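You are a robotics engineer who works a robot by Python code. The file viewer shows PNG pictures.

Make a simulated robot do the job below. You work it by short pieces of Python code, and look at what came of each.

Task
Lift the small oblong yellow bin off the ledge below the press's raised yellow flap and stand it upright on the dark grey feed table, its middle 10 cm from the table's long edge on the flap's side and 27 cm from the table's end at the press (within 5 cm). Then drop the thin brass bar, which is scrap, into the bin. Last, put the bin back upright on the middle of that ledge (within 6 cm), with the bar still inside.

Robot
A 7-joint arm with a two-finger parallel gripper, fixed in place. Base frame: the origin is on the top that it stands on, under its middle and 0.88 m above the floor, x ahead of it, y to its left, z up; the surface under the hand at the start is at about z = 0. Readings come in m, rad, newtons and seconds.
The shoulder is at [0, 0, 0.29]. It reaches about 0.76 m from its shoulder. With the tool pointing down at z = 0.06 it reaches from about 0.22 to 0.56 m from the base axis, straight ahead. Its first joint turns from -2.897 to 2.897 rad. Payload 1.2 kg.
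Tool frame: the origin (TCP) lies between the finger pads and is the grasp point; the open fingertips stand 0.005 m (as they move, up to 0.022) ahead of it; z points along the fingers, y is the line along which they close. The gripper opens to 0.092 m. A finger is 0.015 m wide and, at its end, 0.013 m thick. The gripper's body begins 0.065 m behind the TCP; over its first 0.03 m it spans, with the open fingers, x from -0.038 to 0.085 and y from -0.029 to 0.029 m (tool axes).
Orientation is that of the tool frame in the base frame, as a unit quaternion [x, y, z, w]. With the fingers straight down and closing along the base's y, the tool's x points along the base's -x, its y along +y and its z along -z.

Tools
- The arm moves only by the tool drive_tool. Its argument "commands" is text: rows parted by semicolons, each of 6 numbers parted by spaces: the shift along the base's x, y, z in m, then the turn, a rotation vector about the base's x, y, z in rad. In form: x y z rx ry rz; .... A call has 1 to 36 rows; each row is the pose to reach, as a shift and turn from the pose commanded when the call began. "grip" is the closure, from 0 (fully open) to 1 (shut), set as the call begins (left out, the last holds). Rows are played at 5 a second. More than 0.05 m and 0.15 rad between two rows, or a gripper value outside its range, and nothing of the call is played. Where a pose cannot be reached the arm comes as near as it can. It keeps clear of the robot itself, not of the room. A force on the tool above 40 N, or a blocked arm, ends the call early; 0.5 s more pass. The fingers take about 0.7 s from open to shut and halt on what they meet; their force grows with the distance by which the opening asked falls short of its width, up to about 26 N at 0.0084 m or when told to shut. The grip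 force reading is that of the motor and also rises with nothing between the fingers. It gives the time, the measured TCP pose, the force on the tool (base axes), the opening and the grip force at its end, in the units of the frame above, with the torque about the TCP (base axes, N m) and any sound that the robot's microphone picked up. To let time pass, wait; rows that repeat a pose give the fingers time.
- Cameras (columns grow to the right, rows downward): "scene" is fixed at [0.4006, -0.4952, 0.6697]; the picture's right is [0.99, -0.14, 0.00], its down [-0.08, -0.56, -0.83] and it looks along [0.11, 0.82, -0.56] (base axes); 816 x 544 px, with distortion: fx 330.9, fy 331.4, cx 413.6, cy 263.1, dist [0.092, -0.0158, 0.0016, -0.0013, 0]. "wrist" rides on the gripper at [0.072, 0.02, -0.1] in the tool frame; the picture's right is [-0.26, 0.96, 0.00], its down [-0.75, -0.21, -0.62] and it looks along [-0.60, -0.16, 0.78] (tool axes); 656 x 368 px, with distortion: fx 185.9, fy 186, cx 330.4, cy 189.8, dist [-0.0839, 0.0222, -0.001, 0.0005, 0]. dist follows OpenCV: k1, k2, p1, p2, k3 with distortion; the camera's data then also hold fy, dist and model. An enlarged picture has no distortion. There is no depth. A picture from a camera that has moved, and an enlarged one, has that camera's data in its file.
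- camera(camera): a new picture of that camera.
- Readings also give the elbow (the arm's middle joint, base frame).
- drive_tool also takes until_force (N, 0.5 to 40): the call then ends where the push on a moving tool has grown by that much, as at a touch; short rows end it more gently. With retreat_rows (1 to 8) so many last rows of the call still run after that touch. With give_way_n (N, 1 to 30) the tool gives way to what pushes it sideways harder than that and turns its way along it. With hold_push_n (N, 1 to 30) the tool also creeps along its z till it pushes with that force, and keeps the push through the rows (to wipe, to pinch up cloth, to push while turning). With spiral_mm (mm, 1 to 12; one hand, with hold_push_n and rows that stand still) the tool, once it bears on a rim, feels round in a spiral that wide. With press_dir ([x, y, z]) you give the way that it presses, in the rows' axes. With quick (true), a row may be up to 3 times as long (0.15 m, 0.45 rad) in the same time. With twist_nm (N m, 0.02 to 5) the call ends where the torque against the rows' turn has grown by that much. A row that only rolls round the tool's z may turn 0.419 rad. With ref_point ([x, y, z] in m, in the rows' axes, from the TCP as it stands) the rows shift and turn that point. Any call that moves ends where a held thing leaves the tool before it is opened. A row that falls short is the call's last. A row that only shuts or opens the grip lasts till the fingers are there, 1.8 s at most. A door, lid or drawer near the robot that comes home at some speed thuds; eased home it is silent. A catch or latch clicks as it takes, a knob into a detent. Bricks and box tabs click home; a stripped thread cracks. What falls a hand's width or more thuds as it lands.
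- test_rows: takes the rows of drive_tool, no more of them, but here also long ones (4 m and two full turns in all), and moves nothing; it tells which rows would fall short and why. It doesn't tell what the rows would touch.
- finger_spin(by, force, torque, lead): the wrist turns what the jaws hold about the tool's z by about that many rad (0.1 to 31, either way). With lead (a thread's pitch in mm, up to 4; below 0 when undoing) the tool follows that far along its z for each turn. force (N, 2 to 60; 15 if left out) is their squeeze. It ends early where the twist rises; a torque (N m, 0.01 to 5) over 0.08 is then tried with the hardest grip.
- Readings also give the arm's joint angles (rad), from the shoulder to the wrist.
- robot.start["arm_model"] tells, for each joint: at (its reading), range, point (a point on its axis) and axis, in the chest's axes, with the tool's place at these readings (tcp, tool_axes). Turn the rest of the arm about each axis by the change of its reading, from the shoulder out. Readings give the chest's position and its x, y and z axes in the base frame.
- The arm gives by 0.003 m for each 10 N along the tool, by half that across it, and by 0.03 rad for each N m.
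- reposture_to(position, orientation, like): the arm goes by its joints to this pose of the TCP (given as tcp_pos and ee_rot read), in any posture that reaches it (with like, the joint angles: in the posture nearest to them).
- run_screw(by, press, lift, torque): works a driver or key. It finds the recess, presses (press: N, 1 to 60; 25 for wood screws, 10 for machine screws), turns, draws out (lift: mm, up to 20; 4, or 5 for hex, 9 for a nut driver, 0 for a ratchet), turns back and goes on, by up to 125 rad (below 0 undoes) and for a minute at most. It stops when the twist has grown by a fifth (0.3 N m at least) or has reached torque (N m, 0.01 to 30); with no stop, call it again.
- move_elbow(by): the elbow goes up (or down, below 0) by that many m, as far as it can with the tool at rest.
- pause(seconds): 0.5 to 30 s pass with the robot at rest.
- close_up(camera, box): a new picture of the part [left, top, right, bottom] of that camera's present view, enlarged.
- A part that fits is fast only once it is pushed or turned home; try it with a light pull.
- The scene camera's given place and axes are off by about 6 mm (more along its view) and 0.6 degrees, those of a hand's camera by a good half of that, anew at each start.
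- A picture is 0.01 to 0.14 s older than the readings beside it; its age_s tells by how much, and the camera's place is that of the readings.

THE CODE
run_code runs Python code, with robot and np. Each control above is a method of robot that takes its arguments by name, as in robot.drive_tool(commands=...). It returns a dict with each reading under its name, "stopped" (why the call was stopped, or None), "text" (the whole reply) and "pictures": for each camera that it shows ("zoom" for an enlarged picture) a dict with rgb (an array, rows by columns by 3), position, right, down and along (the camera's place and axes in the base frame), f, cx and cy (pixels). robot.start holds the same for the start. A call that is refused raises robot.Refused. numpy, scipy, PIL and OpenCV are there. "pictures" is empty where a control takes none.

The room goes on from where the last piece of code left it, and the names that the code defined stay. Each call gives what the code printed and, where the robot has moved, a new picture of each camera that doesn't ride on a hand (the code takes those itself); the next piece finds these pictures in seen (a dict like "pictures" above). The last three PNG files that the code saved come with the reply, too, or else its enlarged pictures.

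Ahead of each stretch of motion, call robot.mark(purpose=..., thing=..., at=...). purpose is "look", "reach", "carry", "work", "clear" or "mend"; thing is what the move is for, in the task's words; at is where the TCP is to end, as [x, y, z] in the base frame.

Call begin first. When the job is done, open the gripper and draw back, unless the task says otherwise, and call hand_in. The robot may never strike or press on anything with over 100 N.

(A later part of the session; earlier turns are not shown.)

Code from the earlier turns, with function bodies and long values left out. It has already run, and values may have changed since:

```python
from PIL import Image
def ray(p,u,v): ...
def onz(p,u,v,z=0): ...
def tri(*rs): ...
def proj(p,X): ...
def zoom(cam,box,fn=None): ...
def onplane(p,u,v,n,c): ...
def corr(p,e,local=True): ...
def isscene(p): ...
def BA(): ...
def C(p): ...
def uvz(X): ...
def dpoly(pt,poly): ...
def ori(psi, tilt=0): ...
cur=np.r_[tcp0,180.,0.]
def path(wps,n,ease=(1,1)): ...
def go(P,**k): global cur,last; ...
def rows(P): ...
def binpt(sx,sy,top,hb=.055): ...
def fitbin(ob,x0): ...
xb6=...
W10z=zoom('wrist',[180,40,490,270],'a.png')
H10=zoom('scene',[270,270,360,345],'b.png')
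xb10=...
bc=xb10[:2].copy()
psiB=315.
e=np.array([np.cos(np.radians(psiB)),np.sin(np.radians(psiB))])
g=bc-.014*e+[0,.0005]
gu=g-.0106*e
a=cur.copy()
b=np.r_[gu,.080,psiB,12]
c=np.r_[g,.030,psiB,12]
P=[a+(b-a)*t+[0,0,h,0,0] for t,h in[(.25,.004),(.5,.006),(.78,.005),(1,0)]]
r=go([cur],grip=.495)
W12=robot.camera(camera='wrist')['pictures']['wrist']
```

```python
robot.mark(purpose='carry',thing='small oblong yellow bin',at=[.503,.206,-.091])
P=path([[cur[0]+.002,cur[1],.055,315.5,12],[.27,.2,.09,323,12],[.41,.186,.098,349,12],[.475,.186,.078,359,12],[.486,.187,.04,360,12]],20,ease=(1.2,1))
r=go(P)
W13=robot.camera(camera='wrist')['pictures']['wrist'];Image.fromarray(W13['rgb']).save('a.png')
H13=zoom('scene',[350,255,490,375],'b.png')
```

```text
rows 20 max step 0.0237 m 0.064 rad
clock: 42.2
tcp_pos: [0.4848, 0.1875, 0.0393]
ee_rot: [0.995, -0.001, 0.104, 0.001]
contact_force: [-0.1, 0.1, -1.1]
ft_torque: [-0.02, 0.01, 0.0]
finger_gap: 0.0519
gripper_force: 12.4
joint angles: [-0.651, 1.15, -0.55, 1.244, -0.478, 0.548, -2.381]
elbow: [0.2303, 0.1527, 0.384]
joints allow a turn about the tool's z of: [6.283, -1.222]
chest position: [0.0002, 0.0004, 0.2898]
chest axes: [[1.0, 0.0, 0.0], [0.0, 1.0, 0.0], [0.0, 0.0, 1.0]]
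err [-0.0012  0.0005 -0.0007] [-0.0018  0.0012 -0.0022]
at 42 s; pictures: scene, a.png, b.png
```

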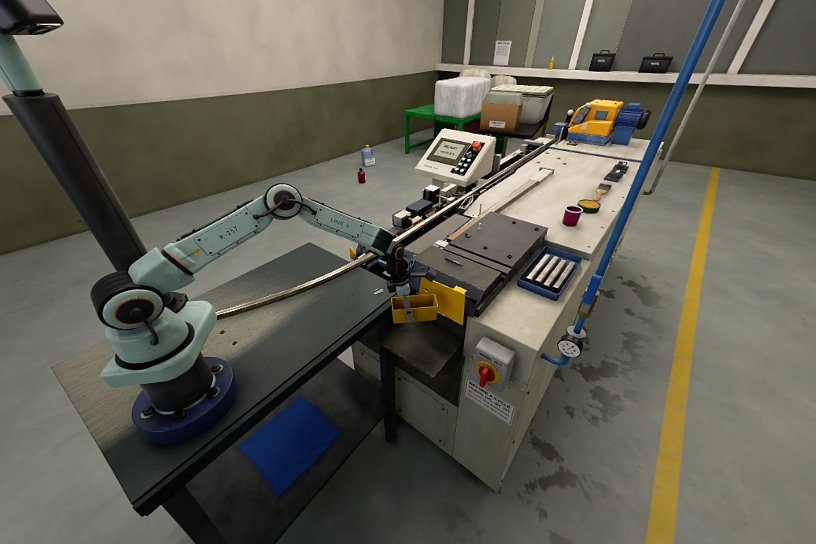

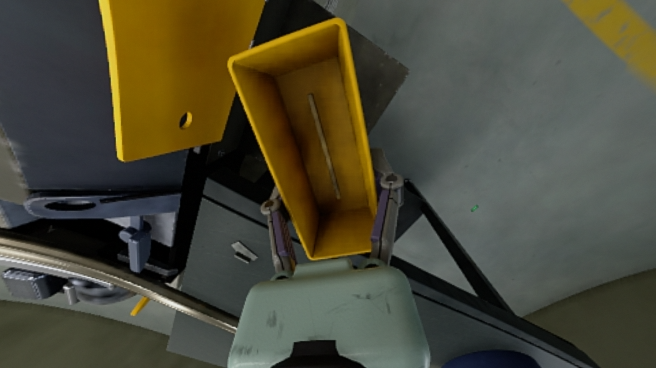

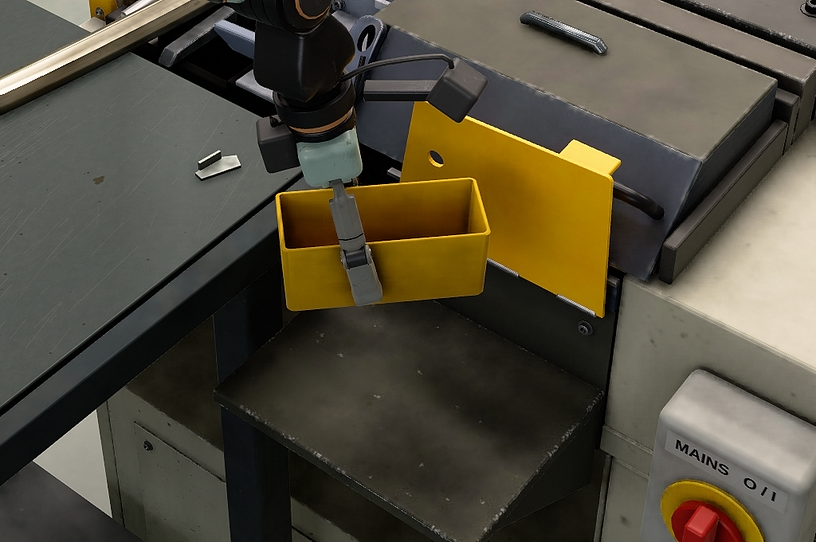

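```python
robot.mark(purpose='carry',thing='small oblong yellow bin',at=[.505,.208,-.090])
P=path([[.492,.193,-.02,360,12],[.502,.205,-.062,360,12],[.505,.208,-.079,360,12]],10,ease=(1,1.6))
t=robot.test_rows(commands=rows(np.r_[P,[[.505,.208,-.096,360,12]]]))['text'];print(t)
if 'every row' in t:
    r=go(P)
    if r['stopped'] is None and np.linalg.norm(r['contact_force'])<3:
        r=go(path([[.505,.208,-.096,360,12]],8,ease=(0,0)),until_force=2.5)
W14=robot.camera(camera='wrist')['pictures']['wrist'];Image.fromarray(W14['rgb']).save('a.png')
H14=zoom('scene',[350,255,490,385],'b.png')
```

```text
rows 11 max step 0.0170 m 0.000 rad
every row is in reach
rows 10 max step 0.0156 m 0.000 rad
clock: 44.5
tcp_pos: [0.5048, 0.2086, -0.0807]
ee_rot: [0.995, -0.001, 0.104, 0.001]
contact_force: [0.0, 0.8, -1.4]
ft_torque: [0.0, 0.0, 0.02]
finger_gap: 0.0519
gripper_force: 13.2
joint angles: [-0.548, 1.564, -0.442, 0.763, -0.396, 0.593, -2.297]
elbow: [0.2553, 0.139, 0.2659]
joints allow a turn about the tool's z of: [6.283, -1.571]
chest position: [0.0002, 0.0004, 0.2898]
chest axes: [[1.0, 0.0, 0.0], [0.0, 1.0, 0.0], [0.0, 0.0, 1.0]]
err [-0.0002  0.0006 -0.0017] [-0.0018  0.0012 -0.0022]
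rows 8 max step 0.0021 m 0.000 rad
clock: 46.4
tcp_pos: [0.504, 0.2082, -0.0898]
ee_rot: [0.995, 0.001, 0.105, 0.001]
contact_force: [1.1, -1.0, 0.6]
ft_torque: [0.06, -0.05, 0.01]
finger_gap: 0.0519
gripper_force: 12.0
joint angles: [-0.536, 1.599, -0.436, 0.717, -0.389, 0.599, -2.295]
elbow: [0.2546, 0.1354, 0.2575]
joints allow a turn about the tool's z of: [6.283, -1.396]
chest position: [0.0002, 0.0004, 0.2898]
chest axes: [[1.0, 0.0, 0.0], [0.0, 1.0, 0.0], [0.0, 0.0, 1.0]]
stopped in row 7: the force on the tool changed by as much as was asked; the commanded pose now lies on the row's line, as far along as the tool got
err [-0.001   0.0002  0.0062] [-0.0022 -0.0008  0.0018]
at 46 s; pictures: scene, a.png, b.png
```

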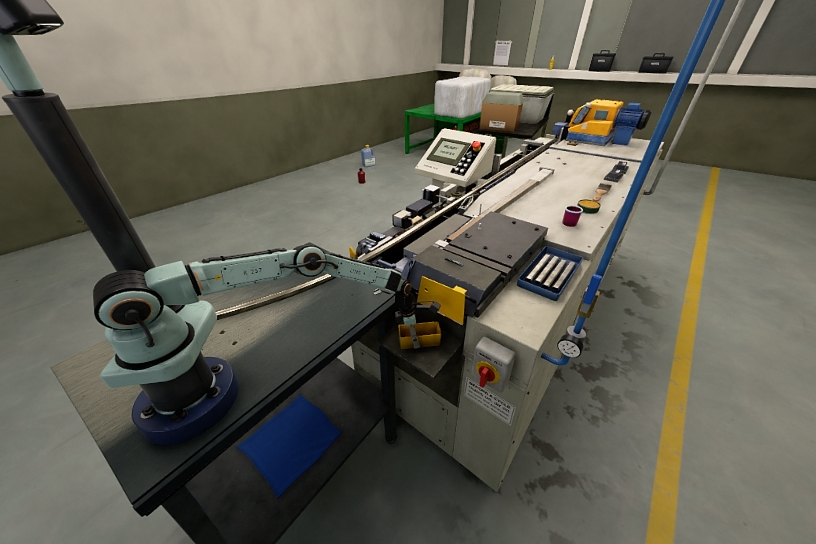

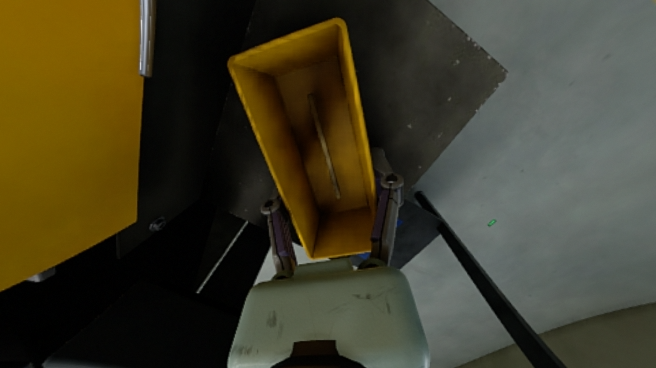

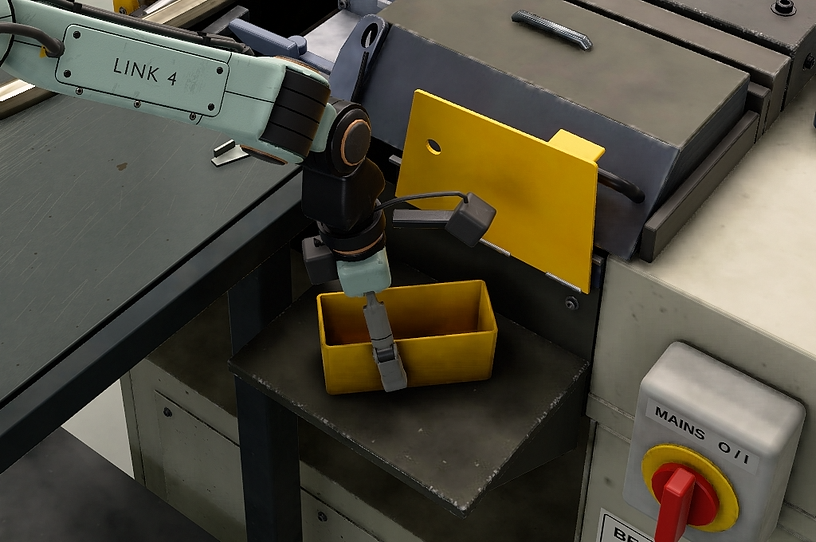

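```python
cur[2]=-.0898
robot.mark(purpose='clear',thing='small oblong yellow bin',at=[.465,.2,.125])
r=go([cur],grip=.15)
if r['finger_gap']>.07:
    r=go(path([[.497,.208,-.04,360,12],[.485,.203,.04,360,12],[.465,.2,.125,360,12]],12,ease=(1.4,1)))
W15=robot.camera(camera='wrist')['pictures']['wrist'];c=proj(W15,[.52,.208,-.09])
W15z=zoom('wrist',[int(c[0]-110),int(c[1]-65),int(c[0]+110),int(c[1]+65)],'a.png')
H15=zoom('scene',[360,260,510,390],'b.png')
```

```text
rows 1 max step 0.0000 m 0.000 rad
clock: 47.1
tcp_pos: [0.5055, 0.2064, -0.0894]
ee_rot: [0.995, 0.001, 0.105, 0.001]
contact_force: [-0.1, 0.5, 0.2]
mean force: [-0.02, 0.04, 0.05]
ft_torque: [0.02, -0.02, 0.05]
finger_gap: 0.078
gripper_force: 0.2
joint angles: [-0.538, 1.595, -0.438, 0.726, -0.391, 0.593, -2.295]
elbow: [0.2553, 0.1376, 0.2563]
joints allow a turn about the tool's z of: [6.283, -1.396]
chest position: [0.0002, 0.0004, 0.2898]
chest axes: [[1.0, 0.0, 0.0], [0.0, 1.0, 0.0], [0.0, 0.0, 1.0]]
err [ 0.0005 -0.0016  0.0004] [-0.0022 -0.0008  0.0018]
rows 12 max step 0.0225 m 0.000 rad
clock: 50.1
tcp_pos: [0.4641, 0.1989, 0.126]
ee_rot: [0.995, 0.001, 0.105, 0.001]
contact_force: [-0.9, -0.3, 0.8]
ft_torque: [0.01, 0.0, -0.02]
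finger_gap: 0.078
gripper_force: 0.0
joint angles: [-0.744, 0.934, -0.618, 1.356, -0.524, 0.668, -2.361]
elbow: [0.1927, 0.1523, 0.4424]
joints allow a turn about the tool's z of: [6.283, -1.222]
chest position: [0.0002, 0.0004, 0.2898]
chest axes: [[1.0, 0.0, 0.0], [0.0, 1.0, 0.0], [0.0, 0.0, 1.0]]
err [-0.0009 -0.0011  0.001 ] [-0.0022 -0.0008  0.0018]
at 50 s; pictures: scene, a.png, b.png
```

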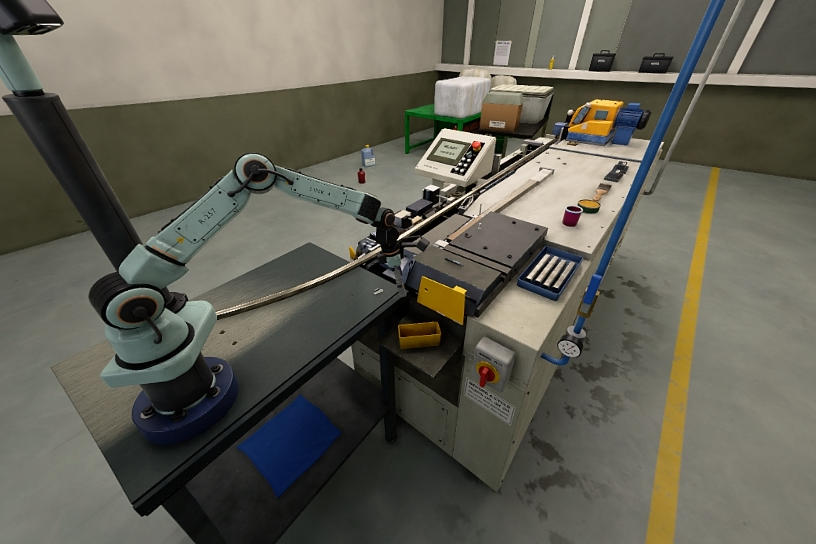

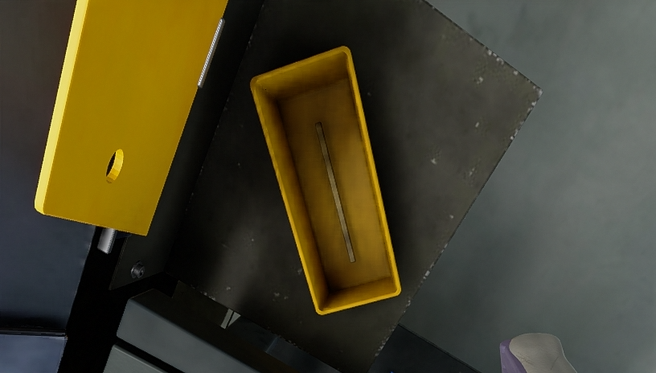

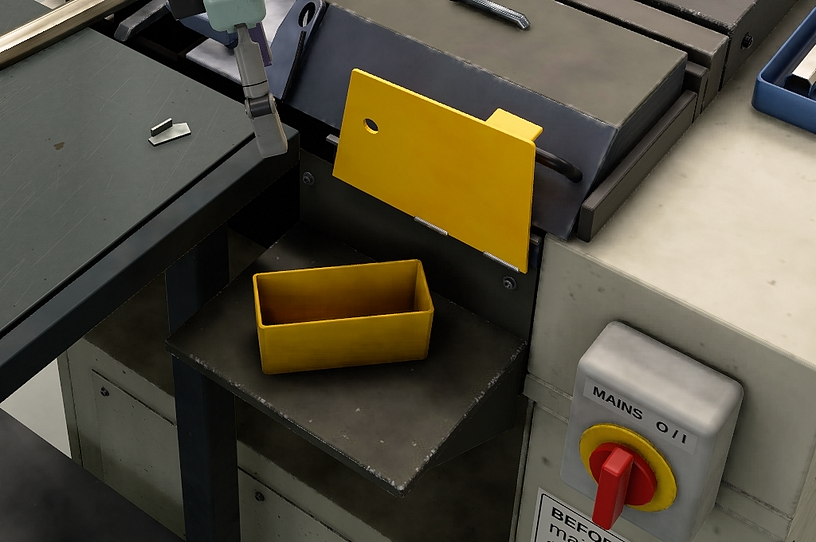

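```python
xf=fitbin([(H15,(1,1,1),(420,260)),(H15,(1,-1,1),(433,310)),(H15,(-1,1,1),(253,274)),(H15,(-1,-1,1),(262,327)),(W15z,(1,1,1),(251,79)),(W15z,(1,-1,1),(348,46)),(W15z,(-1,-1,1),(401,294)),(W15z,(-1,1,1),(318,314))],[.52,.208,-.068,0,0,0])
L=np.mean([onz(C(H15),*uv,-.121) for uv in [(166,343),(402,490),(528,343),(299,222)]],0);print(L,np.linalg.norm(L[:2]-xf[:2]))
```

```text
pose [ 0.5187  0.2066 -0.0671 -0.2712  0.0037 -0.5126] res [-0.6 -0.2 -0.4  0.2  0.4 -0.  -0.5 -0.3 -0.   0.1  0.1 -0.2 -0.2 -0.5
  0.2 -0.2]
[ 0.5231  0.2073 -0.121 ] 0.004405327291763388
at 50 s; pictures: none, as the robot has not moved
```

Request:
hand_in()

```text
Handed in.
```

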